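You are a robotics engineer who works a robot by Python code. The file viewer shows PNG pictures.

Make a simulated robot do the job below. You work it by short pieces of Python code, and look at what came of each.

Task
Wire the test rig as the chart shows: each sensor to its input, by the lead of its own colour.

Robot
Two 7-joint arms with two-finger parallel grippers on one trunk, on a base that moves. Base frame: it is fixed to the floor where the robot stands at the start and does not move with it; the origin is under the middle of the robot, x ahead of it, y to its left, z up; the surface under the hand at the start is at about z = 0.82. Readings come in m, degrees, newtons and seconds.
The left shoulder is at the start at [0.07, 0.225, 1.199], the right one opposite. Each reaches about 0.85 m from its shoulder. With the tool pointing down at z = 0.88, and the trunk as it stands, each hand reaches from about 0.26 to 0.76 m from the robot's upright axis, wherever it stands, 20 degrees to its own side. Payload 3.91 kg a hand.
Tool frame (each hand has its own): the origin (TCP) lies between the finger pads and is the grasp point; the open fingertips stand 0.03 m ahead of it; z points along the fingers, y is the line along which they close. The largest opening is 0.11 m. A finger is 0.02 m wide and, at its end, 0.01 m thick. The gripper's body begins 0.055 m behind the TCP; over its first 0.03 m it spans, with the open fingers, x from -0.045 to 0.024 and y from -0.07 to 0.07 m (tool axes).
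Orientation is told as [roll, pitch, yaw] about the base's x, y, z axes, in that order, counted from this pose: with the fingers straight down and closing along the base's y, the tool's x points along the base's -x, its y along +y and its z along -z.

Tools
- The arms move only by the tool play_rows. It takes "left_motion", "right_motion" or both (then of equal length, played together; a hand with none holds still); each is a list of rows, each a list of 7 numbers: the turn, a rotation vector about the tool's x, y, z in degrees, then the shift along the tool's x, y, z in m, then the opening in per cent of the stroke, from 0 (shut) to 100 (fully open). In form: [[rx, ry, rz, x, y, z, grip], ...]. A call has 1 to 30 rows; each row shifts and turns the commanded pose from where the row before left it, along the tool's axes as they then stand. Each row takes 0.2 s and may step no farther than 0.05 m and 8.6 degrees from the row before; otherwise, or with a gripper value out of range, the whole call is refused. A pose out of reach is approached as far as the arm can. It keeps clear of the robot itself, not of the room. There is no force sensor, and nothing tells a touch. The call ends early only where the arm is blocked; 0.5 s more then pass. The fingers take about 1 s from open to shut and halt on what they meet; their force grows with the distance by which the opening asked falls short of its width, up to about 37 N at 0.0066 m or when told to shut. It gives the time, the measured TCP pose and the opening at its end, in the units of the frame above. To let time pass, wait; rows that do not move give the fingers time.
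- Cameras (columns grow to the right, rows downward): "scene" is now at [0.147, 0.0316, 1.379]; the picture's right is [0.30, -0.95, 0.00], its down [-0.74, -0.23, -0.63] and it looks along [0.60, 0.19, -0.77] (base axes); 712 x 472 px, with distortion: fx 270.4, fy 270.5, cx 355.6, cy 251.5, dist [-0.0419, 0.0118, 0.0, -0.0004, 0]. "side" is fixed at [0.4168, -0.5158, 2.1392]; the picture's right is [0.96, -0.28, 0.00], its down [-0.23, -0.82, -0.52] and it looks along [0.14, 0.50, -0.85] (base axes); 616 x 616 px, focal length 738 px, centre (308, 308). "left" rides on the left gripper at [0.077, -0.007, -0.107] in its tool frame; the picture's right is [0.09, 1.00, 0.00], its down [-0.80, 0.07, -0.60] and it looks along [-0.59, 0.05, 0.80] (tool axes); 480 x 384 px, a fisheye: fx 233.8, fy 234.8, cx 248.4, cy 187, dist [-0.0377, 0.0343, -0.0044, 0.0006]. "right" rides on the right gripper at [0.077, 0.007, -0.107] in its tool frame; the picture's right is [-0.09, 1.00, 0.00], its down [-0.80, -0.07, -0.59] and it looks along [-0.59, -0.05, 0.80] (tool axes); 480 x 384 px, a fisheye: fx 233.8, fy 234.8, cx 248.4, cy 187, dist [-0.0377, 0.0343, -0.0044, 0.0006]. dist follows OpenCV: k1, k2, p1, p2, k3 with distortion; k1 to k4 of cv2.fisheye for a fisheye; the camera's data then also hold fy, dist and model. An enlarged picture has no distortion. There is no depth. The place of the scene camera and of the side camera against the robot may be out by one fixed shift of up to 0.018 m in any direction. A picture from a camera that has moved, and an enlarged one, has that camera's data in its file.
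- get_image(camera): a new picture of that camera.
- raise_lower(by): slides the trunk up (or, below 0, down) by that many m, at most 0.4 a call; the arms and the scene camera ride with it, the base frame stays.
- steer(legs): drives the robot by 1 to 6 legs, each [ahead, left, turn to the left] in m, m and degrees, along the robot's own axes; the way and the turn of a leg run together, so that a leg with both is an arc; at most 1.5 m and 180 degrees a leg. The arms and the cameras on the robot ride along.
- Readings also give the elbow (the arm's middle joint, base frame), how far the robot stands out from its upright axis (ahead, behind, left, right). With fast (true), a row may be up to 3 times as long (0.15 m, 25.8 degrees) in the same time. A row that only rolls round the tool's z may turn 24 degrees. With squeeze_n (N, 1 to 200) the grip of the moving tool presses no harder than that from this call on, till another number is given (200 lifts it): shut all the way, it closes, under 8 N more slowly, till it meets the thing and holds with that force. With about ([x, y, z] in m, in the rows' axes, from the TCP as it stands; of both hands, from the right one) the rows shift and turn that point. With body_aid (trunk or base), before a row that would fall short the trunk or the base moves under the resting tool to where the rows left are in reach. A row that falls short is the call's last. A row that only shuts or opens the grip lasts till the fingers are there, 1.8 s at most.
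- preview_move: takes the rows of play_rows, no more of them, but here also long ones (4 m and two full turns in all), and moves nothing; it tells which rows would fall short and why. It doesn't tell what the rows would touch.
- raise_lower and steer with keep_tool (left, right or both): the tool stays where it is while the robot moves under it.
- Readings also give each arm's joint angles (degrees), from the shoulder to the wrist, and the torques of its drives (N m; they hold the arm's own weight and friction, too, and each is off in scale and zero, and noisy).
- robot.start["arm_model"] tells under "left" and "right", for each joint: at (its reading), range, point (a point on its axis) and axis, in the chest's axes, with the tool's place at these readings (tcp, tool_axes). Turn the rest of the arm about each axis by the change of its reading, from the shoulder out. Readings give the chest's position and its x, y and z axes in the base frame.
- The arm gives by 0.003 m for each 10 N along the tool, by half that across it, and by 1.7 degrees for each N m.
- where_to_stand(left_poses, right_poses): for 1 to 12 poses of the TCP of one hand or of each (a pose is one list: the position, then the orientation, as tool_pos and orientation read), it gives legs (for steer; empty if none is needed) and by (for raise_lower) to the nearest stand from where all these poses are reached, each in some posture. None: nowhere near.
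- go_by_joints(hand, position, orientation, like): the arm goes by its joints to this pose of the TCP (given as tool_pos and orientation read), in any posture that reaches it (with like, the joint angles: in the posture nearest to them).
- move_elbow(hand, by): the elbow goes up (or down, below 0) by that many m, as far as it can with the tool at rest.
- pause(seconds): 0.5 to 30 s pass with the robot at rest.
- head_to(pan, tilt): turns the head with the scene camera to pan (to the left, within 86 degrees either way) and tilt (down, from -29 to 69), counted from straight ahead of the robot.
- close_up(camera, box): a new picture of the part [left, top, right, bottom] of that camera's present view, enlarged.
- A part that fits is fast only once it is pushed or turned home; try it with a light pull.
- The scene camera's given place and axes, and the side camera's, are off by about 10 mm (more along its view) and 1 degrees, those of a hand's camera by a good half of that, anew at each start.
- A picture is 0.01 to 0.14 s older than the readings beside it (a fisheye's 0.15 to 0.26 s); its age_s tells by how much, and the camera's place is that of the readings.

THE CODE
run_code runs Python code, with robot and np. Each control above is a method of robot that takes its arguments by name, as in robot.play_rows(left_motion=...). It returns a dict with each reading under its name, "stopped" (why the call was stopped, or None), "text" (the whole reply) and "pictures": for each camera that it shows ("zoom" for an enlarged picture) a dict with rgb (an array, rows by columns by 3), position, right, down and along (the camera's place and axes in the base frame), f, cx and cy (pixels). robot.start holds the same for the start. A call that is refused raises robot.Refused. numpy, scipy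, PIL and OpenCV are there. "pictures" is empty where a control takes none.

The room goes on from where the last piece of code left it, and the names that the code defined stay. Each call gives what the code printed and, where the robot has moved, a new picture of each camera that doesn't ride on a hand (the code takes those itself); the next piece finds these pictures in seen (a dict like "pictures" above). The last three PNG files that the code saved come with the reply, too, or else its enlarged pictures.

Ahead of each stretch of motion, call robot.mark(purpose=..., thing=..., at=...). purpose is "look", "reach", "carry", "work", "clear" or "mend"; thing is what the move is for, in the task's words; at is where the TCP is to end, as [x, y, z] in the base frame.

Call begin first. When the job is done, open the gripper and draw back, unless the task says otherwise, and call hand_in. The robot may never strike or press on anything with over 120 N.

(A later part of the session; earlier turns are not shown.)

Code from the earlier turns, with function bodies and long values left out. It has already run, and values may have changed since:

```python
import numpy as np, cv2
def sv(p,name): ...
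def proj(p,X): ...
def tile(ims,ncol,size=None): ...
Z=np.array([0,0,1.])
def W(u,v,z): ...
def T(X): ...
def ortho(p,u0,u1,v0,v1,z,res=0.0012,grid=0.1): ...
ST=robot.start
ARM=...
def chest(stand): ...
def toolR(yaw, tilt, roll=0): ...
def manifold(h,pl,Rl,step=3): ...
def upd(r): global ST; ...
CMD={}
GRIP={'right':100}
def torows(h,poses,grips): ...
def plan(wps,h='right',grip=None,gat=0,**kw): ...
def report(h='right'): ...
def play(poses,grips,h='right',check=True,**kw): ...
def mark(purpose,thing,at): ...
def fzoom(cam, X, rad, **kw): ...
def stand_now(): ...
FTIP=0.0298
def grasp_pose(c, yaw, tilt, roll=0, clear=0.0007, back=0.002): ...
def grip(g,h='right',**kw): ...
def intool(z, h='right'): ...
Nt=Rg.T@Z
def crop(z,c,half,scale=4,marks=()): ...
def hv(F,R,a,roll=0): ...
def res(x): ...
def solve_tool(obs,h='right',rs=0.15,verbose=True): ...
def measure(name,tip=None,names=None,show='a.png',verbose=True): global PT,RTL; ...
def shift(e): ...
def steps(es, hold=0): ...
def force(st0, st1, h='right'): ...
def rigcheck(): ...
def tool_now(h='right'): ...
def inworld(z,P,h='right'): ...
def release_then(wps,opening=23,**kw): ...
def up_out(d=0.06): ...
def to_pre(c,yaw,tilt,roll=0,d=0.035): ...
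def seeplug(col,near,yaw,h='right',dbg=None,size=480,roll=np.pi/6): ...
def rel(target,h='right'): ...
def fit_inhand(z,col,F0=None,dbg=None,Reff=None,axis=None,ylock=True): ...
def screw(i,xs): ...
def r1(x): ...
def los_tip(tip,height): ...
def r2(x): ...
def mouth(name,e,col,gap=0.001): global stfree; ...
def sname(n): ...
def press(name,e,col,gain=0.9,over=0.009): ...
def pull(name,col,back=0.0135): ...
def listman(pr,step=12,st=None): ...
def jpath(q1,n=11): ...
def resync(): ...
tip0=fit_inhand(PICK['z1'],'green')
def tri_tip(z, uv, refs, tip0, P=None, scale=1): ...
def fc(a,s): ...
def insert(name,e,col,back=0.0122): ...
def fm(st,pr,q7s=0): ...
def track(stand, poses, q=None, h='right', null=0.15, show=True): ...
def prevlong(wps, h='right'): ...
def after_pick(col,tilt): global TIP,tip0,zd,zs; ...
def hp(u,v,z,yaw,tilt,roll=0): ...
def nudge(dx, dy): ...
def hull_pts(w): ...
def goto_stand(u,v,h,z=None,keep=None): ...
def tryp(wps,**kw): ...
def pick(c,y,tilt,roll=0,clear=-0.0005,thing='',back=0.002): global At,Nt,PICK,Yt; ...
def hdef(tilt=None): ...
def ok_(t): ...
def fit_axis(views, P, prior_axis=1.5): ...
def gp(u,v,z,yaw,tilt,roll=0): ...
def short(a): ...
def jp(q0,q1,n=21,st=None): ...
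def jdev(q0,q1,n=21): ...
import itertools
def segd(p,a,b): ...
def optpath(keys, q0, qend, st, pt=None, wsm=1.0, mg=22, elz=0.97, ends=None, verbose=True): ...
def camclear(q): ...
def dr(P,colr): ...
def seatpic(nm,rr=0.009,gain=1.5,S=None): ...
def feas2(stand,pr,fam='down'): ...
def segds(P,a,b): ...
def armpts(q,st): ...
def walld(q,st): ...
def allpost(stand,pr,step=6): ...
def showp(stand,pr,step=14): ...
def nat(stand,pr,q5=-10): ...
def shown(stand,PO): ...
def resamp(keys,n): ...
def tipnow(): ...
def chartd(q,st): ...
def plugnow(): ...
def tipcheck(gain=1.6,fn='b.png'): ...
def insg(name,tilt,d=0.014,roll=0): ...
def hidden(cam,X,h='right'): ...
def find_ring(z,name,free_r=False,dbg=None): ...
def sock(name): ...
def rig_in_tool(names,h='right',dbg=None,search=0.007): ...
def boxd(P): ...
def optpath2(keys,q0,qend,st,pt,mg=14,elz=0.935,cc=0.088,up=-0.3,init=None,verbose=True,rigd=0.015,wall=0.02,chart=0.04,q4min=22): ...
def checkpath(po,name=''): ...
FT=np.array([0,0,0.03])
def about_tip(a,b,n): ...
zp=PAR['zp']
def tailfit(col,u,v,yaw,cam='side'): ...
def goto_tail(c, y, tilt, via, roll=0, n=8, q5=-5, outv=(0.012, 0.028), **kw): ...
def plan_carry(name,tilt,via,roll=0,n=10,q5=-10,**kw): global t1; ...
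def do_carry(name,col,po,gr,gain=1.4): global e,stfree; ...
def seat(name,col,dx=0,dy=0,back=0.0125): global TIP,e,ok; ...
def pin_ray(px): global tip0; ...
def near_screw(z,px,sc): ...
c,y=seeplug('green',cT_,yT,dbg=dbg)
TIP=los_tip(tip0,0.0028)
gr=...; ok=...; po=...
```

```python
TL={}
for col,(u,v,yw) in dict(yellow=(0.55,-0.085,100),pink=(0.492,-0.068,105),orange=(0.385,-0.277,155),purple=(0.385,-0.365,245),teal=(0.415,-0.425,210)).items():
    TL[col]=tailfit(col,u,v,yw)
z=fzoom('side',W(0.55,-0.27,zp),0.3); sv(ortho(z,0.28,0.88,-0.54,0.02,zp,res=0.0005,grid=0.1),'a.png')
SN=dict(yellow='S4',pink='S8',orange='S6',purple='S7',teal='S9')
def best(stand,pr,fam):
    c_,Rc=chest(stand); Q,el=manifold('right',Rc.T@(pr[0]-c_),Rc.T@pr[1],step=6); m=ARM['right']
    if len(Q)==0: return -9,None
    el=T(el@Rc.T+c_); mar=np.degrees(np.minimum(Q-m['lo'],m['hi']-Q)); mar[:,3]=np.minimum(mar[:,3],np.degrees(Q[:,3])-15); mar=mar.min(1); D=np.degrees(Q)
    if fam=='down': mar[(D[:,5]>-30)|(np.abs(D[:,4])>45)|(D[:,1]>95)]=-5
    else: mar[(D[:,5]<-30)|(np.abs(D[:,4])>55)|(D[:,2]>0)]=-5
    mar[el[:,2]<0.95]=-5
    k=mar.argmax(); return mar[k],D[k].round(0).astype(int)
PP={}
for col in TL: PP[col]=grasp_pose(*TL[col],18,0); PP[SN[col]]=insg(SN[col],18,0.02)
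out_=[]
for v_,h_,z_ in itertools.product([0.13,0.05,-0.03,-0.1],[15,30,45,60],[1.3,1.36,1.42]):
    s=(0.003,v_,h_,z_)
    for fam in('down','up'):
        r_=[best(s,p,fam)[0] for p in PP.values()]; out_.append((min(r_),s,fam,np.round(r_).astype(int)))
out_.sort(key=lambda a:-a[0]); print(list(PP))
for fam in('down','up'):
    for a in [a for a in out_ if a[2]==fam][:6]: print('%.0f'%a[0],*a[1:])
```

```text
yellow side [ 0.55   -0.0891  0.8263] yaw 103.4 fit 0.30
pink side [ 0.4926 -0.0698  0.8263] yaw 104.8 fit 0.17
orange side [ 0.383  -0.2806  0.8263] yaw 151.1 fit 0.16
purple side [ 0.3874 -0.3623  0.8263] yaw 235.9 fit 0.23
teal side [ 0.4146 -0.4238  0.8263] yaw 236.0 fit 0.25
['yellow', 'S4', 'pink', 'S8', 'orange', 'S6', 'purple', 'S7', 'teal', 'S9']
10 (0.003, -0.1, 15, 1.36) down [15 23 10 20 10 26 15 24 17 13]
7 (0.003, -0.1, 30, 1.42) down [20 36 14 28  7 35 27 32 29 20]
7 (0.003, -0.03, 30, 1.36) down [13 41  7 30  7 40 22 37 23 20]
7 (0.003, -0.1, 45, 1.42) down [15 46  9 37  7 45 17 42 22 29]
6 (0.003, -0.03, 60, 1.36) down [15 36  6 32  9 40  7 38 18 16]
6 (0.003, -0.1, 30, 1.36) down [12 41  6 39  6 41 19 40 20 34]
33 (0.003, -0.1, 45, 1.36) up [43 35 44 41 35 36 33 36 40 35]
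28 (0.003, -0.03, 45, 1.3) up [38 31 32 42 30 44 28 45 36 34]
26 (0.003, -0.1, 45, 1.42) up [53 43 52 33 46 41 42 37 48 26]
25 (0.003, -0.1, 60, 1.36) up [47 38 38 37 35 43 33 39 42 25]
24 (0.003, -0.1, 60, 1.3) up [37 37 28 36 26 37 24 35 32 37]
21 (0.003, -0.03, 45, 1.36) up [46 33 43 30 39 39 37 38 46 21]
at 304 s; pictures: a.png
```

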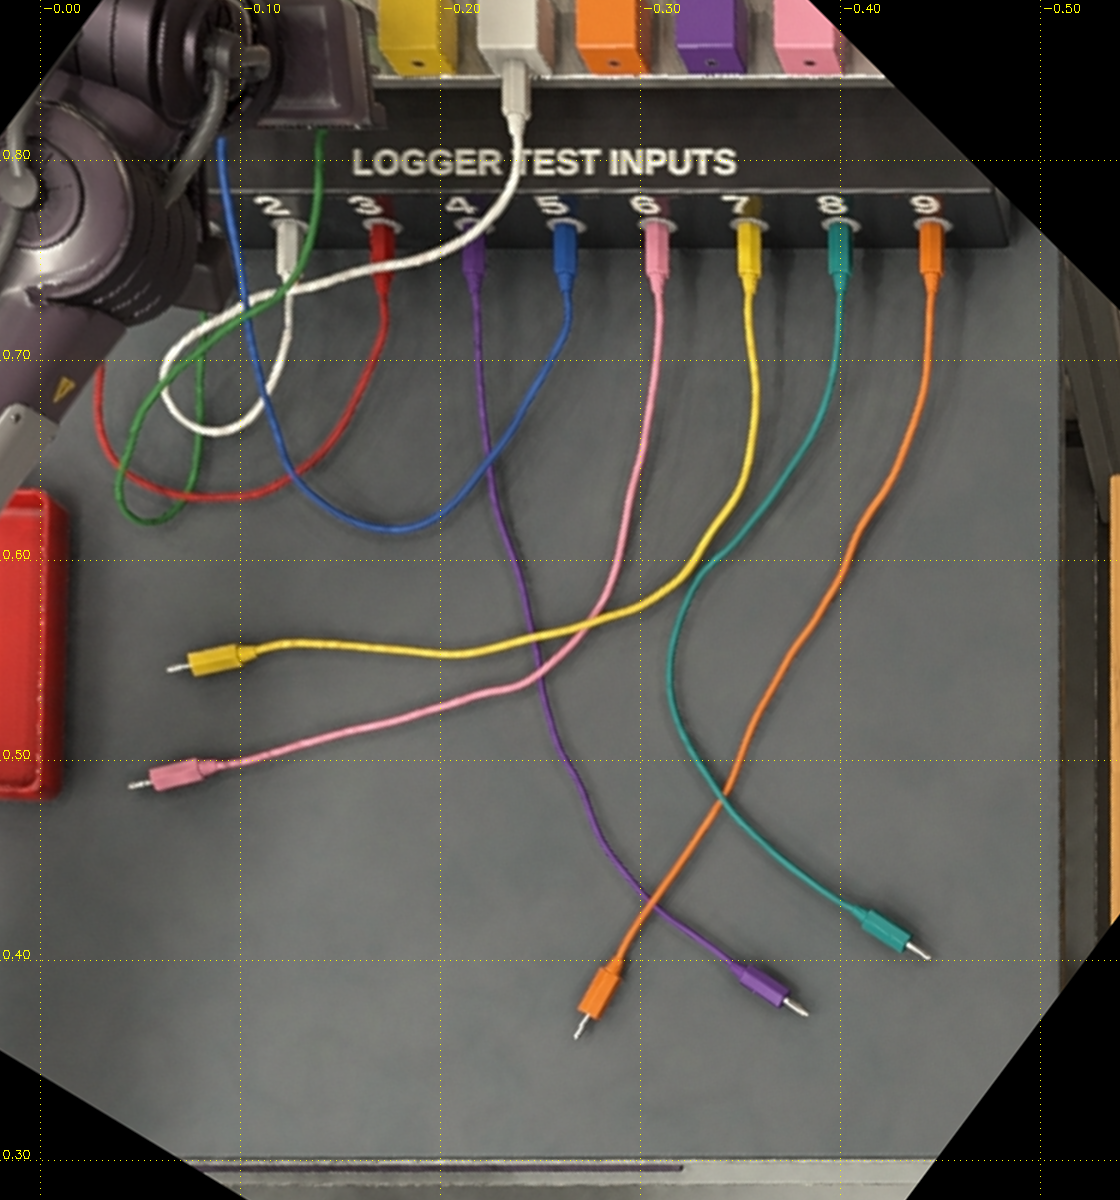

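```python
def best2(stand,pr,q5max=50):
    o=[a for a in allpost(stand,pr,6) if a[2][5]<-25 and a[2][1]<100 and abs(a[2][4])<q5max and a[2][2]>0]
    if not o: return None
    return max(o,key=lambda a:a[0])
for s in [(0.003,-0.1,15,1.38),(0.003,-0.06,30,1.40),(0.003,-0.04,45,1.40),(0.003,0.0,30,1.38)]:
    print(s)
    for col in TL:
        for tilt in (18,8):
            a=best2(s,grasp_pose(*TL[col],tilt,0)); b=best2(s,insg(SN[col],tilt,0.02))
            f=lambda a:'None' if a is None else 'm%3.0f %s el%s'%(a[0],a[2],a[3])
            print('  %-6s %2d'%(col,tilt),f(a),'|',f(b)[:42])
```

```text
(0.003, -0.1, 15, 1.38)
  yellow 18 m 19 [ 22  -4  12  58 -48 -77 -51] el[ 0.25 -0.25  1.11] | m 21 [ 50   7   2  33   0 -65   9] el[ 0.3
  yellow  8 m 19 [ 19  -4   1  63 -25 -81 -63] el[ 0.23 -0.25  1.1 ] | None
  pink   18 m 14 [ 12  -9  11  71 -48 -81 -51] el[ 0.19 -0.24  1.09] | m 17 [ 50  19  18  29  -3 -64  -9] el[ 0.3
  pink    8 None | None
  orange 18 m 13 [  -8  -10   23   97    0 -102 -159] el[ 0.09 -0.26  1.08] | m 24 [ 47  12  12  36   1 -66  -3] el[ 0.3
  orange  8 m 14 [ -16   -9   17  103   -1  -93 -153] el[ 0.05 -0.28  1.09] | None
  purple 18 m 18 [-17  12   4 100   2 -97 135] el[ 0.08 -0.38  1.09] | m 22 [ 48  14  16  34   2 -66  -9] el[ 0.3
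  purple  8 m 25 [-20   3  11 103  18 -90 111] el[ 0.05 -0.34  1.09] | None
  teal   18 m 20 [-13  12  14  94  -3 -95 129] el[ 0.1  -0.38  1.09] | m  7 [ 55  24  21  19  -2 -60 -15] el[ 0.3
  teal    8 m 26 [-10   4  16  94  49 -89  75] el[ 0.1  -0.33  1.08] | None
(0.003, -0.06, 30, 1.4)
  yellow 18 m 17 [ 12  -6  41  73 -44 -83 -69] el[ 0.23 -0.17  1.11] | m 42 [ 29  20  23  54 -14 -71  15] el[ 0.3
  yellow  8 m 26 [  7   3  23  74 -46 -80 -51] el[ 0.24 -0.21  1.11] | m 28 [ 41  20  23  40   3 -77  -3] el[ 0.4
  pink   18 m 10 [  3 -13  38  84 -44 -84 -69] el[ 0.18 -0.16  1.11] | m 30 [ 34  29  45  42  -1 -68 -21] el[ 0.3
  pink    8 m 21 [ -1  -2  20  85 -44 -81 -51] el[ 0.18 -0.21  1.1 ] | m  1 [ 51  39  31  13   2 -66 -21] el[ 0.4
  orange 18 m 13 [ -12   -8   37   96   42 -101  159] el[ 0.12 -0.22  1.1 ] | m 40 [ 30  21  36  52  -3 -71  -9] el[ 0.3
  orange  8 m  8 [-14 -15  37 102  47 -89 153] el[ 0.09 -0.19  1.11] | m 23 [ 41  28  30  35  -1 -75  -9] el[ 0.4
  purple 18 m 26 [-24   4  21  98  48 -89  87] el[ 0.1  -0.3   1.12] | m 36 [ 32  25  41  48  -2 -70 -15] el[ 0.3
  purple  8 m 18 [-22  -5  50 100 -48 -82 153] el[ 0.08 -0.27  1.12] | m 17 [ 43  32  32  29   1 -73 -15] el[ 0.4
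  teal   18 m 28 [-21   6  45  92 -30 -87 141] el[ 0.12 -0.31  1.12] | m 20 [ 37  35  48  32   0 -65 -27] el[ 0.4
  teal    8 m 23 [-16   0  59  92 -45 -82 141] el[ 0.12 -0.27  1.11] | None
(0.003, -0.04, 45, 1.4)
  yellow 18 m 15 [ 11  -8  70  82 -45 -89 -81] el[ 0.24 -0.09  1.11] | m 45 [ 12  30  47  61 -39 -70  33] el[ 0.3
  yellow  8 m 20 [  1  -3  51  85 -47 -83 -63] el[ 0.22 -0.14  1.1 ] | m 37 [ 33  26  47  49  38 -78 -45] el[ 0.4
  pink   18 m  5 [  6 -18  69  92 -47 -88 -81] el[ 0.19 -0.07  1.11] | m 33 [ 21  37  72  45   1 -70 -33] el[ 0.4
  pink    8 m 12 [ -7 -11  47  95 -45 -83 -63] el[ 0.17 -0.14  1.1 ] | m 14 [ 26  48  61  26   1 -72 -27] el[ 0.4
  orange 18 m 11 [ -11  -12   63   96   42 -101  147] el[ 0.15 -0.16  1.11] | m 44 [ 13  32  60  56 -29 -71   9] el[ 0.3
  orange  8 m  3 [  -3  -20   89  102  -49  -89 -147] el[ 0.14 -0.11  1.11] | m 34 [ 23  35  56  46  -3 -80 -15] el[ 0.4
  purple 18 m 17 [-29  -6  62  98 -45 -83 153] el[ 0.1  -0.24  1.13] | m 42 [ 20  31  68  54   0 -73 -27] el[ 0.4
  purple  8 m  9 [-19 -14  78  99 -45 -79 135] el[ 0.11 -0.18  1.12] | m 27 [ 24  40  59  39  -1 -77 -21] el[ 0.4
  teal   18 m 25 [-26   2  69  88 -46 -81 147] el[ 0.14 -0.26  1.13] | m 21 [ 22  45  76  33   3 -66 -39] el[ 0.4
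  teal    8 m 19 [-16  -4  85  89 -45 -80 129] el[ 0.15 -0.21  1.11] | None
(0.003, 0.0, 30, 1.38)
  yellow 18 m 16 [ 14  -7  54  77 -49 -91 -75] el[ 0.24 -0.1   1.09] | m 43 [ 28  26  29  55 -27 -72  21] el[ 0.3
  yellow  8 m 22 [  6  -1  37  81 -47 -87 -63] el[ 0.22 -0.14  1.08] | m 30 [ 40  24  28  42   3 -80  -9] el[ 0.4
  pink   18 m  8 [   5  -15   33   90   46  -92 -153] el[ 0.18 -0.08  1.09] | m 22 [ 37  36  48  34  -1 -67 -27] el[ 0.4
  pink    8 m 15 [ -2  -8  34  92 -46 -87 -63] el[ 0.16 -0.13  1.08] | None
  orange 18 m 11 [ -11   -6   47   97   32 -104  159] el[ 0.13 -0.17  1.08] | m 38 [ 32  25  43  50   2 -73 -21] el[ 0.3
  orange  8 m 12 [-13 -11  45 102  45 -94 147] el[ 0.11 -0.15  1.09] | m 20 [ 42  33  33  32  -1 -76 -15] el[ 0.4
  purple 18 m 26 [-24   3  33  99  42 -89  81] el[ 0.09 -0.24  1.1 ] | m 32 [ 34  30  46  44  -3 -71 -21] el[ 0.3
  purple  8 m 16 [-16  -7  64 100 -45 -85 135] el[ 0.1  -0.18  1.09] | m  7 [ 48  39  33  19   1 -71 -21] el[ 0.4
  teal   18 m 28 [-16   6  43  89  43 -87  69] el[ 0.14 -0.24  1.09] | None
  teal    8 m 25 [-11   2  70  89 -45 -85 129] el[ 0.14 -0.22  1.09] | None
at 304 s; pictures: none, as the robot has not moved
```

```python
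for s in [(0.003,-0.1,45,1.36),(0.003,-0.05,45,1.34)]:
    print(s)
    for col in TL:
        for nm,p in((col,PP[col]),(SN[col],insg(SN[col],18,-0.015))):
            o=[a for a in allpost(s,p,6) if a[2][5]>-30 and a[2][2]<0 and a[0]>10]
            pick_=[min(o,key=lambda a:abs(a[2][4]-q5)) for q5 in(-45,-10,25)]
            print('  %-6s'%nm,' '.join('m%2.0f %s el%s'%(a[0],a[2],a[3]) for a in pick_))
```

```text
(0.003, -0.1, 45, 1.36)
  yellow m36 [ 13  71 -45  89 -48  -3  33] el[ 0.43 -0.38  1.25] m16 [  80   72 -131   92  -25    7   51] el[ 0.48 -0.34  1.33] m16 [  80   72 -131   92  -25    7   51] el[ 0.48 -0.34  1.33]
  S4     m15 [ 100   80 -132   78  -46   -5  135] el[ 0.47 -0.37  1.36] m11 [-55 121  -4  82 -21   7 159] el[ 0.49 -0.3   1.43] m11 [-55 121  -4  82 -21   7 159] el[ 0.49 -0.3   1.43]
  pink   m41 [ 14  72 -52  99 -43  -9  39] el[ 0.44 -0.39  1.26] m26 [  71   73 -121  101  -27   -2   51] el[ 0.48 -0.35  1.32] m26 [  71   73 -121  101  -27   -2   51] el[ 0.48 -0.35  1.32]
  S8     m19 [  97   97 -128   67  -44    4  111] el[ 0.41 -0.44  1.34] m25 [-39 110 -34  72  -7  18 147] el[ 0.46 -0.37  1.42] m13 [-50 117 -35  72   6  18 159] el[ 0.48 -0.33  1.43]
  orange m11 [  72   98 -136  109  -33    3  -15] el[ 0.4  -0.45  1.35] m19 [-47 103 -32 110 -12   7  -3] el[ 0.46 -0.39  1.39] m19 [-47 103 -32 110 -12   7  -3] el[ 0.46 -0.39  1.39]
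  S6     m39 [ 27  91 -58  75 -45  -2 123] el[ 0.43 -0.41  1.35] m19 [-46 116 -20  80 -13  11 153] el[ 0.48 -0.33  1.43] m13 [-50 120 -23  80  -7  12 159] el[ 0.48 -0.31  1.44]
  purple m33 [-13  94 -54 111 -42 -16 -87] el[ 0.43 -0.42  1.36] m33 [-13  94 -54 111 -42 -16 -87] el[ 0.43 -0.42  1.36] m33 [-13  94 -54 111 -42 -16 -87] el[ 0.43 -0.42  1.36]
  S7     m26 [  90   94 -121   72  -44    1  117] el[ 0.42 -0.43  1.35] m25 [-39 111 -27  77 -13  14 147] el[ 0.47 -0.36  1.43] m13 [-49 119 -30  77   0  15 159] el[ 0.48 -0.32  1.44]
  teal   m31 [  48   98 -116  103  -40  -10  -99] el[ 0.41 -0.44  1.37] m17 [-49 104 -34 105 -24  -5 -87] el[ 0.46 -0.38  1.39] m17 [-49 104 -34 105 -24  -5 -87] el[ 0.46 -0.38  1.39]
  S9     m13 [ 103   98 -134   61  -44    8  105] el[ 0.4  -0.44  1.34] m31 [-32 105 -40  67  -8  21 141] el[ 0.45 -0.39  1.41] m13 [-52 113 -39  66  11  21 159] el[ 0.48 -0.35  1.41]
(0.003, -0.05, 45, 1.34)
  yellow m39 [ -4  79 -32  94 -45   2  33] el[ 0.43 -0.36  1.27] m48 [ 39  84 -82  95 -36   6  39] el[ 0.45 -0.35  1.3 ] m48 [ 39  84 -82  95 -36   6  39] el[ 0.45 -0.35  1.3 ]
  S4     m30 [-36 100  -1  81 -41   1 135] el[ 0.45 -0.34  1.37] m13 [-46 122 -20  84 -14  11 159] el[ 0.48 -0.26  1.43] m13 [-46 122 -20  84 -14  11 159] el[ 0.48 -0.26  1.43]
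  pink   m37 [-22  74 -14 104 -47  -8  33] el[ 0.4  -0.38  1.25] m21 [  76   84 -126  105  -29   -1   45] el[ 0.45 -0.34  1.32] m21 [  76   84 -126  105  -29   -1   45] el[ 0.45 -0.34  1.32]
  S8     m29 [  88   99 -118   63  -45    9  105] el[ 0.4  -0.4   1.33] m31 [-24 107 -46  68  -8  23 141] el[ 0.45 -0.34  1.4 ] m13 [-46 115 -45  68  12  22 159] el[ 0.47 -0.3   1.41]
  orange m24 [  58  105 -123  109  -32    8  -21] el[ 0.38 -0.41  1.36] m34 [-18 104 -63 110 -11  11  -9] el[ 0.44 -0.35  1.39] m23 [-43 110 -46 110   0  12  -3] el[ 0.46 -0.32  1.39]
  S6     m38 [ 69  96 -99  74 -46   2 117] el[ 0.42 -0.38  1.34] m19 [-39 117 -34  79  -7  16 153] el[ 0.47 -0.29  1.43] m13 [-44 121 -35  79   0  16 159] el[ 0.48 -0.27  1.43]
  purple m23 [  59  103 -124  111  -44  -15  -99] el[ 0.38 -0.41  1.36] m14 [-52 112 -36 113 -18  -7 -81] el[ 0.47 -0.3   1.39] m14 [-52 112 -36 113 -18  -7 -81] el[ 0.47 -0.3   1.39]
  S7     m37 [  81   98 -110   69  -46    5  111] el[ 0.41 -0.39  1.34] m25 [-32 112 -40  74  -7  19 147] el[ 0.46 -0.32  1.42] m13 [-45 118 -41  74   7  19 159] el[ 0.47 -0.28  1.42]
  teal   m16 [  67  108 -131  101  -45  -10 -111] el[ 0.36 -0.42  1.36] m17 [-49 110 -46 104 -12   0 -87] el[ 0.47 -0.31  1.39] m17 [-49 110 -46 104 -12   0 -87] el[ 0.47 -0.31  1.39]
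  S9     m20 [  96   99 -127   54  -45   14   99] el[ 0.4  -0.4   1.32] m37 [-16 103 -54  61  -9  27 135] el[ 0.44 -0.36  1.38] m13 [-48 110 -47  60  16  26 159] el[ 0.47 -0.31  1.39]
at 304 s; pictures: none, as the robot has not moved
```

```python
def to_here(pr,s_new):
    c1,R1=chest(s_new); c0,R0_=chest(stand_now()); M=R0_@R1.T; return (c0+M@(pr[0]-c1),M@pr[1])
def prev_wps(wps):
    t=robot.preview_move(right_motion=torows('right',wps,[GRIP['right']]*len(wps)))['text']; return 'OK' if ok_(t) else t[:260]
def turn(a,b,n,zs=None):
    # a,b = (u,v,z,yaw,tilt); fingertip poses in between
    o=[]
    for i,t in enumerate(np.linspace(0,1,n+1)[1:]):
        x=np.array(a)+(np.array(b)-np.array(a))*t; x[2]+=0.05*np.sin(np.pi*t); R=toolR(x[3],x[4]); o.append((W(*x[:3])-R[:,2]*0.03,R))
    return o
def tl(col,yaw,tilt): t=T(TL[col][0]); return (t[0],t[1],0.824,yaw,tilt)
def sn(name,tilt,d=0.0): t=T(sock(name)); return (t[0]-0.014+d,t[1],0.93,0,tilt)
for s in [(0.003,-0.06,30,1.40),(0.003,-0.10,30,1.40),(0.003,-0.10,20,1.37),(0.003,-0.06,40,1.40)]:
    print(s); start=(0.70,-0.35,0.95,0,18)
    for col,yaw,tilt in [('teal',-124,18),('purple',-124,18),('orange',151,15),('orange',-209,15),('pink',105,15),('yellow',103,15)]:
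        w=turn(start,start,1)+turn(start,tl(col,yaw,tilt),6)+turn(tl(col,yaw,tilt),sn(SN[col],tilt,0.009),6)
        print('   ',col,yaw,prev_wps([to_here(p,s) for p in w]))
```

```text
(0.003, -0.06, 30, 1.4)
    teal -124 OK
    purple -124 OK
    orange 151 OK
    orange -209 OK
    pink 105 OK
    yellow 103 OK
(0.003, -0.1, 30, 1.4)
    teal -124 OK
    purple -124 OK
    orange 151 OK
    orange -209 OK
    pink 105 OK
    yellow 103 OK
(0.003, -0.1, 20, 1.37)
    teal -124 OK
    purple -124 OK
    orange 151 OK
    orange -209 OK
    pink 105 OK
    yellow 103 OK
(0.003, -0.06, 40, 1.4)
    teal -124 OK
    purple -124 OK
    orange 151 OK
    orange -209 OK
    pink 105 OK
    yellow 103 OK
at 304 s; pictures: scene, side
```

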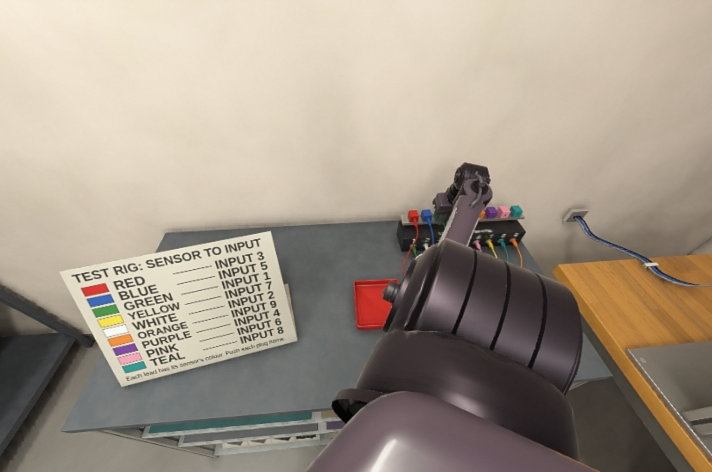

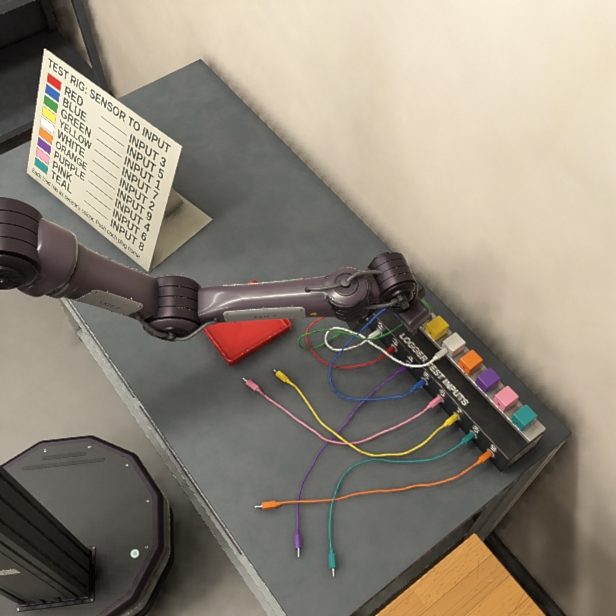

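```python
s=(0.003,-0.06,30,1.40)
w=turn(start,start,1)+turn(start,tl('orange',151,15),6)+turn(tl('orange',151,15),sn('S6',15,0.009),6)
print(robot.preview_move(right_motion=torows('right',[to_here(p,s) for p in w],[0]*len(w)))['text'])
print(prev_wps([to_here(p,s) for p in turn(start,(1.2,0,0.9,0,18),3)]))
w=turn(start,start,1)
for col,yaw,tilt in [('teal',-124,18),('orange',151,15)]:
    w+=turn(start,tl(col,yaw,tilt),5)+turn(tl(col,yaw,tilt),sn(SN[col],tilt,0.009),5)
print(prev_wps([to_here(p,s) for p in w]))
print({k:v for k,v in ST.items() if 'stand' in k or 'left' in k})
```

```text
every row is in reach
right hand would fall short: row 2, 3 (row 2: the arm is stretched; short by 0.202 m and 0.0 degrees; no clear posture reaches the last pose from here; it does with the base 0.45 m ahead and 0.0 to the left and the trunk moved by -0.15; with body_aid the robot
OK
{'left_tool_pos': [-0.3841, 0.503, 1.3432], 'left_orientation': [0.0, 0.0, 81.0], 'left_grip_width': 0.11, 'left_joint angles': [16.6, 143.6, 0.2, 115.1, -83.3, 55.3, 110.3], 'left_joint torques': [5.37, 7.1, 4.42, -4.6, -0.09, -0.1, 0.01], 'left_elbow': [-0.4384, 0.2036, 1.5801], 'trunk travel left (down, up)': [-0.835, 0.105], 'stands out': [0.371, 0.265, 0.473, 0.857]}
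at 304 s; pictures: scene, side
```

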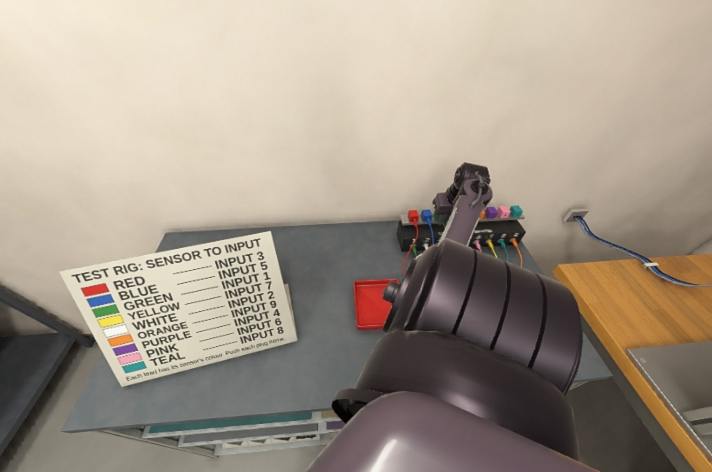

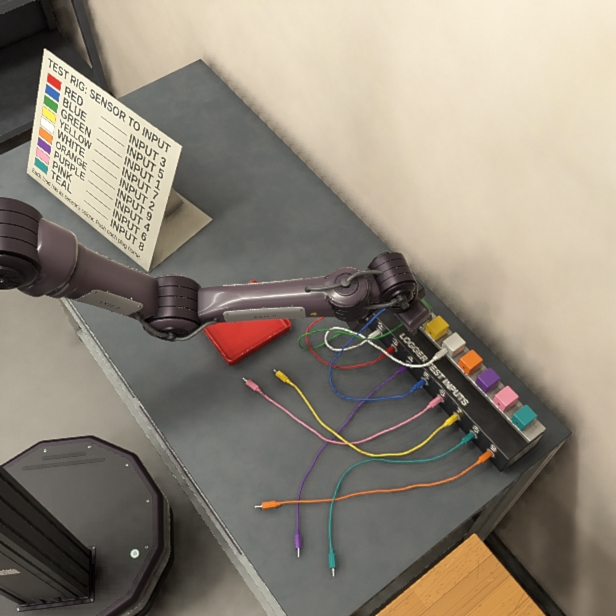

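```python
SNEW=(-0.003,-0.06,35,1.40)
g=grasp_pose(*TL['teal'],18,0,clear=0); hov=(g[0]+Z*0.06,g[1])
print([ (a[0].round(),a[2],a[3]) for a in allpost(SNEW,hov,15) if a[2][5]<-25 and a[2][1]<90 and a[0]>5])
mark('clear','green plug in the green sensor',CMD['right'][0]+Z*0.06); grip(23)
r=upd(robot.raise_lower(by=1.40-stand_now()[3])); resync(); report(); st=stand_now()
tgt=to_here(hov,SNEW); print(T(tgt[0]+tgt[1]@FT))
qe=[a for a in allpost(st,tgt,4) if a[2][5]<-25 and a[2][1]<90 and a[2][6]>0]; qe=min(qe,key=lambda a:abs(a[2][4]-35))[2]
keys=resamp([tipnow(),(0.72,-0.16,0.98),(0.62,-0.09,0.94),T(tgt[0]+tgt[1]@FT)],8)
wps,Q=optpath2(keys,ST['right_joint angles'],qe,st,FT,mg=18,cc=0.088)
path=wps+[tgt]; print(short(prevlong(path+[to_here(g,SNEW)]))); po,gr=plan(path,rad=0.03); checkpath(po)
```

```text
[(np.float64(17.0), array([-25,  10,  34,  99,  59, -98,  69]), array([ 0.13, -0.32,  1.13])), (np.float64(19.0), array([-25,   5,  40, 102,  38, -96,  84]), array([ 0.11, -0.3 ,  1.12])), (np.float64(19.0), array([-24,   2,  46, 104,  16, -96,  99]), array([ 0.11, -0.29,  1.12])), (np.float64(20.0), array([-22,  -1,  52, 104,  -6, -95, 114]), array([ 0.11, -0.27,  1.12])), (np.float64(19.0), array([-19,  -2,  58, 103, -27, -96, 129]), array([ 0.12, -0.26,  1.11])), (np.float64(18.0), array([-15,  -1,  64, 101, -49, -97, 144]), array([ 0.13, -0.26,  1.11])), (np.float64(13.0), array([  -9,    0,   70,   97,  -70, -100,  159]), array([ 0.16, -0.25,  1.1 ]))]
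t 305.2 tcp [ 0.7701 -0.1817  0.9582] grip 0.0257 read-cmd [-1.8 -2.5  0.2] cam-cmd [-1.8 -2.6 -0.5] rot [-0.21  0.07 -0.06]
  q [5.4, 34.8, 94.7, 63.9, -17.4, -82.8, -17.6] el [ 0.4  -0.    1.11] chest z 1.3388 tq [1.12, 15.89, -0.45, 8.65, -0.2, 0.19, -0.06]
t 306.5 tcp [ 0.7695 -0.1819  1.0186] grip 0.0257 read-cmd [ 0.6 -1.   0.1] cam-cmd [-0.6  1.  -0.1] rot [ 0.05  0.06 -0.07]
  q [4.9, 34.9, 94.8, 63.5, -19.7, -82.6, -15.4] el [ 0.4  -0.    1.17] chest z 1.4014 tq [1.08, 17.17, -0.54, 8.87, -0.13, 0.24, -0.03]
[ 0.5365 -0.0214  0.8848]
[ 0.746 -0.17   0.984] [  1.  25.  88.  77. -14. -84.  -2.] plug [ 0.98 -0.21 -0.01] fing [ 0.28 -0.11 -0.95] elz 1.14 cam 0.088
[ 0.715 -0.156  0.978] [ -3.  19.  82.  85.  -8. -86.  10.] plug [ 0.91 -0.41 -0.  ] fing [ 0.25 -0.19 -0.95] elz 1.12 cam 0.088
[ 0.688 -0.137  0.967] [ -7.  14.  76.  91.  -2. -88.  22.] plug [ 0.82 -0.58 -0.01] fing [ 0.2  -0.23 -0.95] elz 1.12 cam 0.090
[ 0.661 -0.118  0.956] [-11.  11.  70.  95.   4. -91.  33.] plug [ 0.69 -0.72 -0.02] fing [ 0.14 -0.26 -0.95] elz 1.11 cam 0.093
[ 0.634 -0.1    0.945] [-14.   9.  64.  98.  11. -93.  43.] plug [ 0.54 -0.84 -0.02] fing [ 0.09 -0.28 -0.96] elz 1.11 cam 0.097
[ 0.608 -0.08   0.932] [-18.   7.  58. 100.  17. -95.  54.] plug [ 0.38 -0.93 -0.02] fing [ 0.05 -0.29 -0.96] elz 1.12 cam 0.103
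[ 0.584 -0.061  0.916] [-21.   6.  52. 101.  23. -96.  64.] plug [ 0.2  -0.98 -0.01] fing [ 0.01 -0.3  -0.95] elz 1.12 cam 0.107
[ 0.56  -0.041  0.901] [-23.   5.  46. 102.  30. -96.  75.] plug [ 0.02 -1.   -0.01] fing [-0.02 -0.3  -0.95] elz 1.12 cam 0.111
OK
 rows 16 rig/tray gap [ 44  44  49  59  71  84  98 106 109  95  81  66  52  42  36  34] wall min 0.143 low 0.882
at 306 s; pictures: scene, side
```

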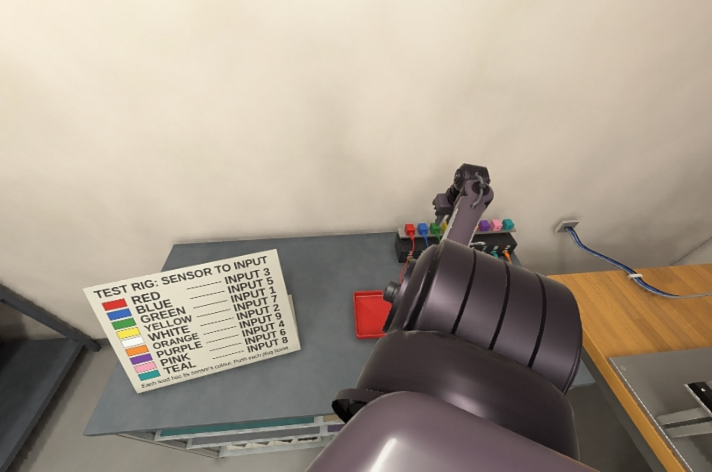

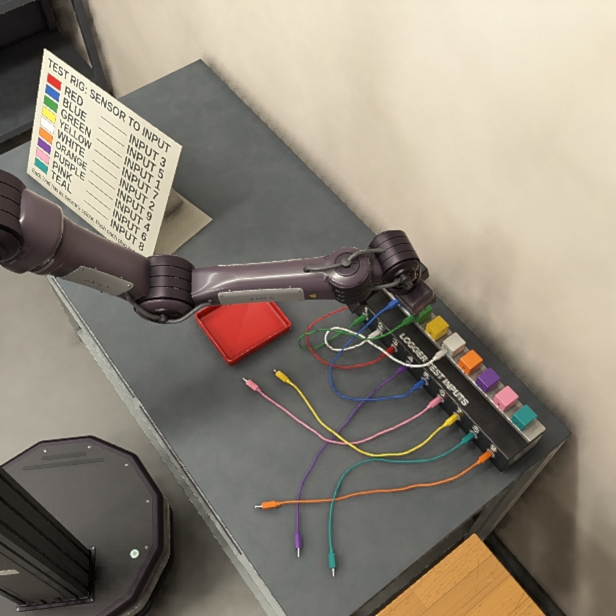

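```python
mark('reach','teal lead, loose end',g[0]); r=play(po,gr); assert not r['stopped']
goto_stand(*SNEW[:3])
dbg=[]; c,y=seeplug('teal',*TL['teal'],dbg=dbg); sv(tile(dbg,1),'a.png'); print(tipnow())
```

```text
["right joints allow a turn about the tool's z of: [120.0, -100.0]"]
t 310.8 tcp [ 0.5406 -0.0118  0.9136] grip 0.0257 read-cmd [2.6 0.4 0.3] cam-cmd [2.  2.3 0.6] rot [ 0.09  0.1  -0.04]
  q [-24.2, 6.3, 39.0, 100.6, 43.9, -96.7, 78.2] el [ 0.22 -0.04  1.13] chest z 1.4015 tq [0.66, 5.99, 3.11, 7.6, 0.23, 0.12, -0.04]
base [-0.0038 -0.0587] heading 35.5 chest [-0.0026 -0.0603 35.5     1.4008]
t 313.0 tcp [ 0.4261 -0.4138  0.9127] grip 0.0257 read-cmd [ 0.2  0.1 -0.1] cam-cmd [-0.2 -0.1  0.1] rot [ 0.01  0.   -0.06]
  q [-24.3, 6.3, 39.0, 100.7, 43.9, -96.7, 78.2] el [ 0.12 -0.3   1.13] chest z 1.4008 tq [0.97, 6.71, 2.9, 7.5, 0.33, 0.02, 0.0]
plug [ 0.4151 -0.4256  0.8263] yaw 237.5 fit 0.30 off [ 0.5 -1.8  0. ]
[ 0.4208 -0.4216  0.8842]
at 313 s; pictures: scene, side, a.png
```

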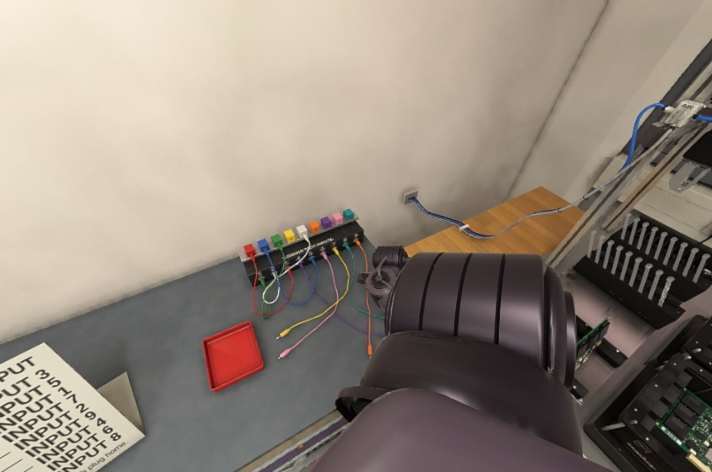

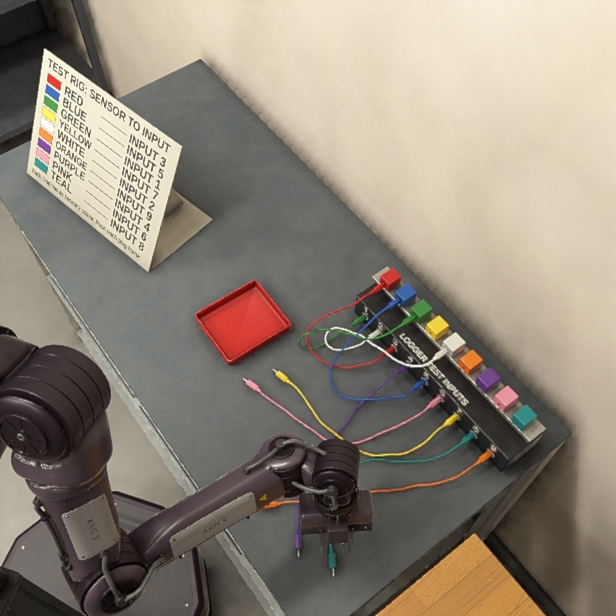

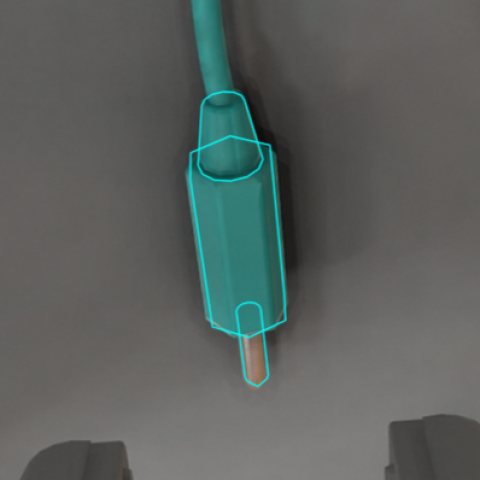

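```python
pick(c,y,18,0,clear=-0.0005,thing='teal lead, loose end',back=0.002); after_pick('teal',18); print(PICK['w'],TIP,(TIP-[0,0,FTIP])@Nt, proj(intool(PICK['z1']),tip0))
po,gr,ok=plan_carry('S9',18,[(0.44,-0.43,0.90),(0.53,-0.45,0.98),(0.66,-0.455,0.985)],n=10,cc=0.089,mg=20,q5=0)
```

```text
["right joints allow a turn about the tool's z of: [220.0, -360.0]"]
t 314.4 tcp [ 0.4208 -0.4151  0.852 ] grip 0.0257 read-cmd [-0.3  1.   0.6] cam-cmd [-1.3  2.3  0.5] rot [ 0.19  0.24 -0.26]
  q [-17.4, 1.1, 43.2, 90.0, 41.1, -84.7, 74.5] el [ 0.13 -0.26  1.11] chest z 1.4 tq [0.66, 5.89, 2.06, 8.05, 0.4, 0.14, -0.02]
t 315.2 tcp [ 0.421  -0.4155  0.8523] grip 0.0104 read-cmd [-0.1  0.6  0.9] cam-cmd [-0.4  1.7  1.4] rot [-0.14 -0.07 -0.25]
  q [-17.5, 0.9, 43.2, 90.3, 41.2, -84.2, 74.5] el [ 0.13 -0.26  1.11] chest z 1.4 tq [1.15, 6.81, 2.09, 8.07, 0.31, 0.11, -0.01]
in hand: ahead 39.42 side -1.46 height -7.25 roll 1 rms 0.042
ahead 0.02712084297558077
0.0104 [-0.0264 -0.0009  0.0362] 0.0020436332930137313 [243.5572 360.1852]
[ 0.43  -0.428  0.877] [-20.   0.  46. 101.  39. -89.  65.] plug [-0.38 -0.92 -0.05] fing [-0.08 -0.25 -0.97] elz 1.11 cam 0.110
[ 0.45  -0.432  0.909] [-20.   0.  47. 106.  36. -90.  56.] plug [-0.19 -0.98 -0.05] fing [-0.   -0.26 -0.97] elz 1.11 cam 0.106
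[ 0.479 -0.439  0.935] [-18.   2.  50. 108.  32. -90.  47.] plug [-0.   -1.   -0.04] fing [ 0.07 -0.27 -0.96] elz 1.11 cam 0.102
[ 0.508 -0.445  0.961] [-15.   3.  52. 109.  29. -90.  38.] plug [ 0.18 -0.98 -0.01] fing [ 0.14 -0.28 -0.95] elz 1.11 cam 0.097
[ 0.54 -0.45  0.98] [-11.   6.  54. 107.  25. -89.  29.] plug [ 0.35 -0.94  0.02] fing [ 0.2  -0.28 -0.94] elz 1.11 cam 0.092
[ 0.579 -0.452  0.982] [ -6.   8.  55. 102.  21. -87.  20.] plug [ 0.52 -0.85  0.05] fing [ 0.24 -0.27 -0.93] elz 1.11 cam 0.090
[ 0.618 -0.453  0.983] [  0.  11.  56.  96.  17. -85.  10.] plug [ 0.68 -0.73  0.06] fing [ 0.27 -0.24 -0.93] elz 1.11 cam 0.089
[ 0.657 -0.455  0.985] [  6.  15.  57.  88.  13. -83.   0.] plug [ 0.81 -0.59  0.06] fing [ 0.3  -0.21 -0.93] elz 1.12 cam 0.089
[ 0.692 -0.453  0.968] [ 13.  20.  58.  77.   9. -81. -10.] plug [ 0.91 -0.41  0.01] fing [ 0.29 -0.14 -0.95] elz 1.13 cam 0.092
[ 0.727 -0.451  0.949] [ 19.  25.  60.  63.   4. -77. -21.] plug [ 0.98 -0.21 -0.02] fing [ 0.28 -0.07 -0.96] elz 1.15 cam 0.097
OK
 rows 22 rig/tray gap [265 264 262 261 258 255 241 225 207 186 165 145 122 100  79  59  43  35  27  18  18  18] wall min 0.155 low 0.832
at 315 s; pictures: scene, side, a.png, b.png
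```

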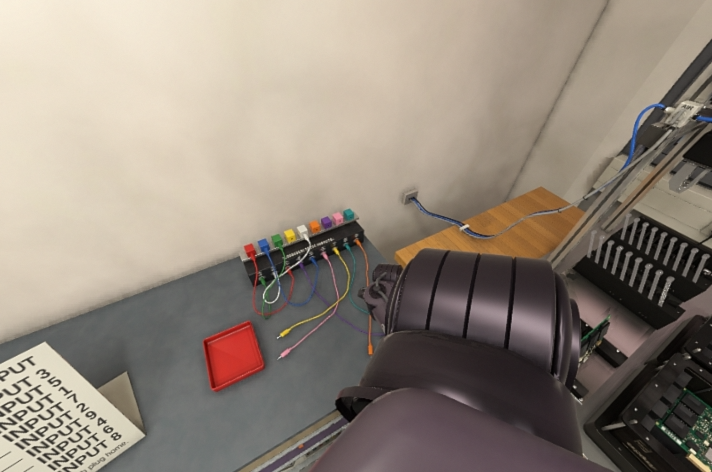

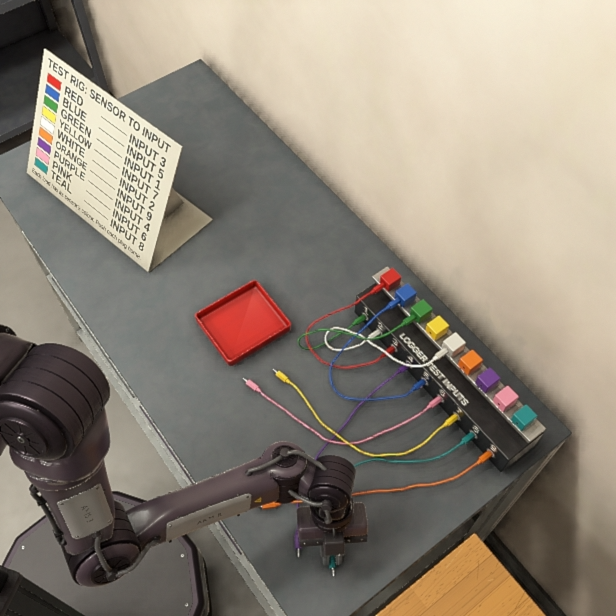

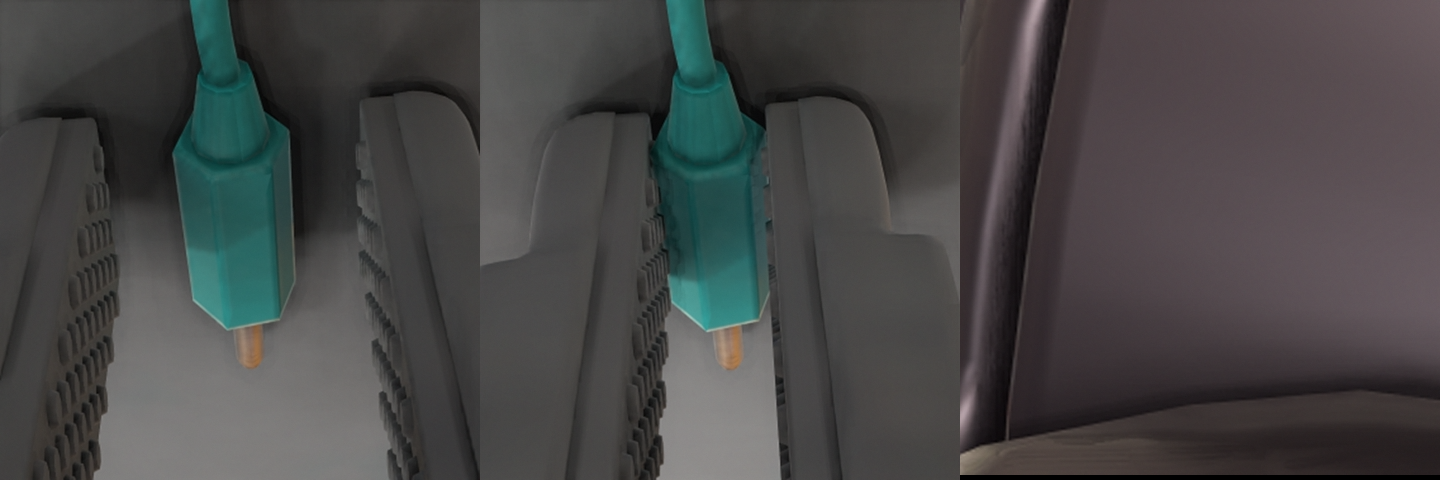

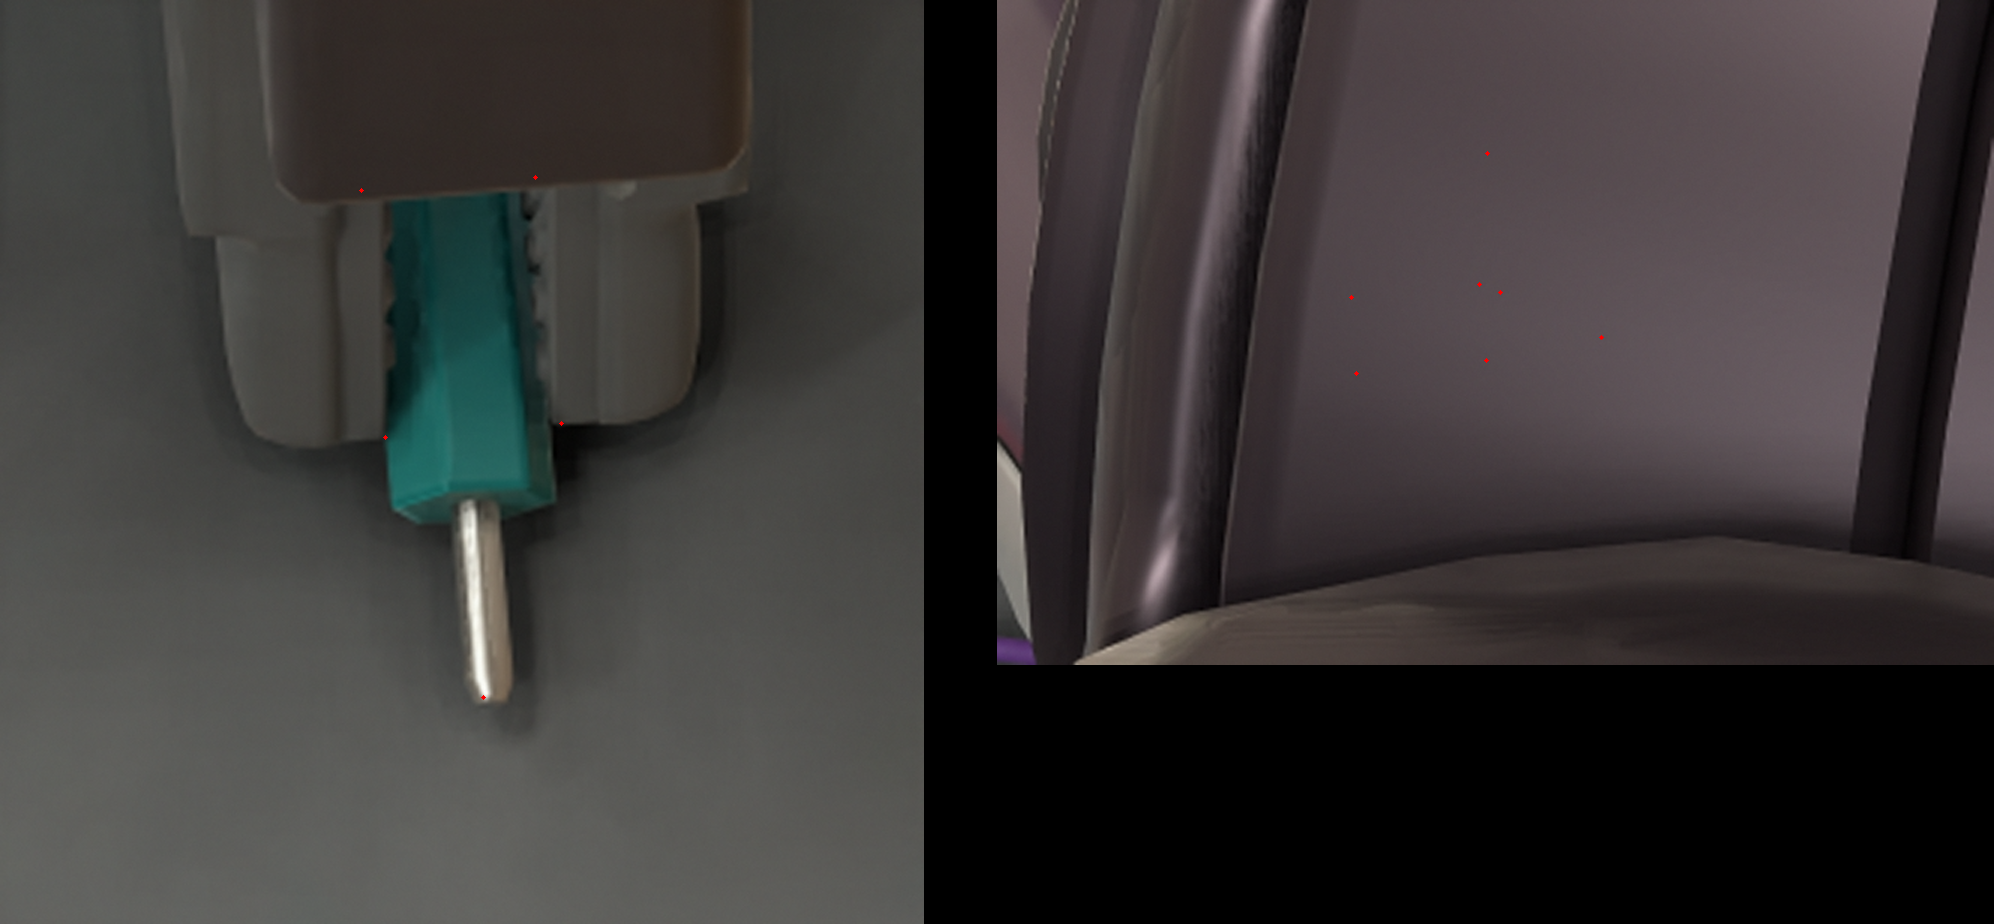

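```python
pin_ray((249,364)); TIP=los_tip(tip0,0.0021); print(TIP)
po,gr,ok=plan_carry('S9',18,[(0.44,-0.43,0.90),(0.53,-0.45,0.98),(0.66,-0.455,0.985)],n=10,cc=0.089,mg=20,q5=0,verbose=False)
assert ok
do_carry('S9','teal',po,gr,1.3)
```

```text
was [243.6 360.2]
[-0.0272 -0.0003  0.0364]
OK
 rows 22 rig/tray gap [265 264 263 261 259 256 241 226 208 187 166 146 123 101  80  60  44  35  28  19  19  19] wall min 0.156 low 0.832
["right joints allow a turn about the tool's z of: [330.0, -300.0]"]
t 320.0 tcp [ 0.7511 -0.4511  0.9594] grip 0.0 read-cmd [ 0.6 -1.   0.8] cam-cmd [ 0.3  1.2 -1.3] rot [ 0.04 -0.18 -0.08]
  q [21.6, 35.1, 58.7, 45.2, -19.2, -68.6, -11.1] el [ 0.37 -0.3   1.19] chest z 1.3997 tq [8.55, 14.68, 0.08, 8.56, 0.02, 0.41, 0.06]
camclear 0.10398536993422094
seen ['R3', 'R4', 'R5', 'R6', 'R7', 'R8', 'R9', 'S4', 'S6', 'S7', 'S8'] res mrad [0.11 0.05 0.26 0.15 0.12 0.24 0.16 0.14 0.15 0.16 0.08] dp [ 0.1  0.9 -0. ] dr [ 0.08 -0.01  0.08]
S9 tip-socket (in,left,up) mm [-8.44  1.05 -0.14] axis yaw 0.05 pitch 0.15 seen-cmd [ 0.49  0.97 -0.24]
at 320 s; pictures: scene, side, a.png, b.png
```

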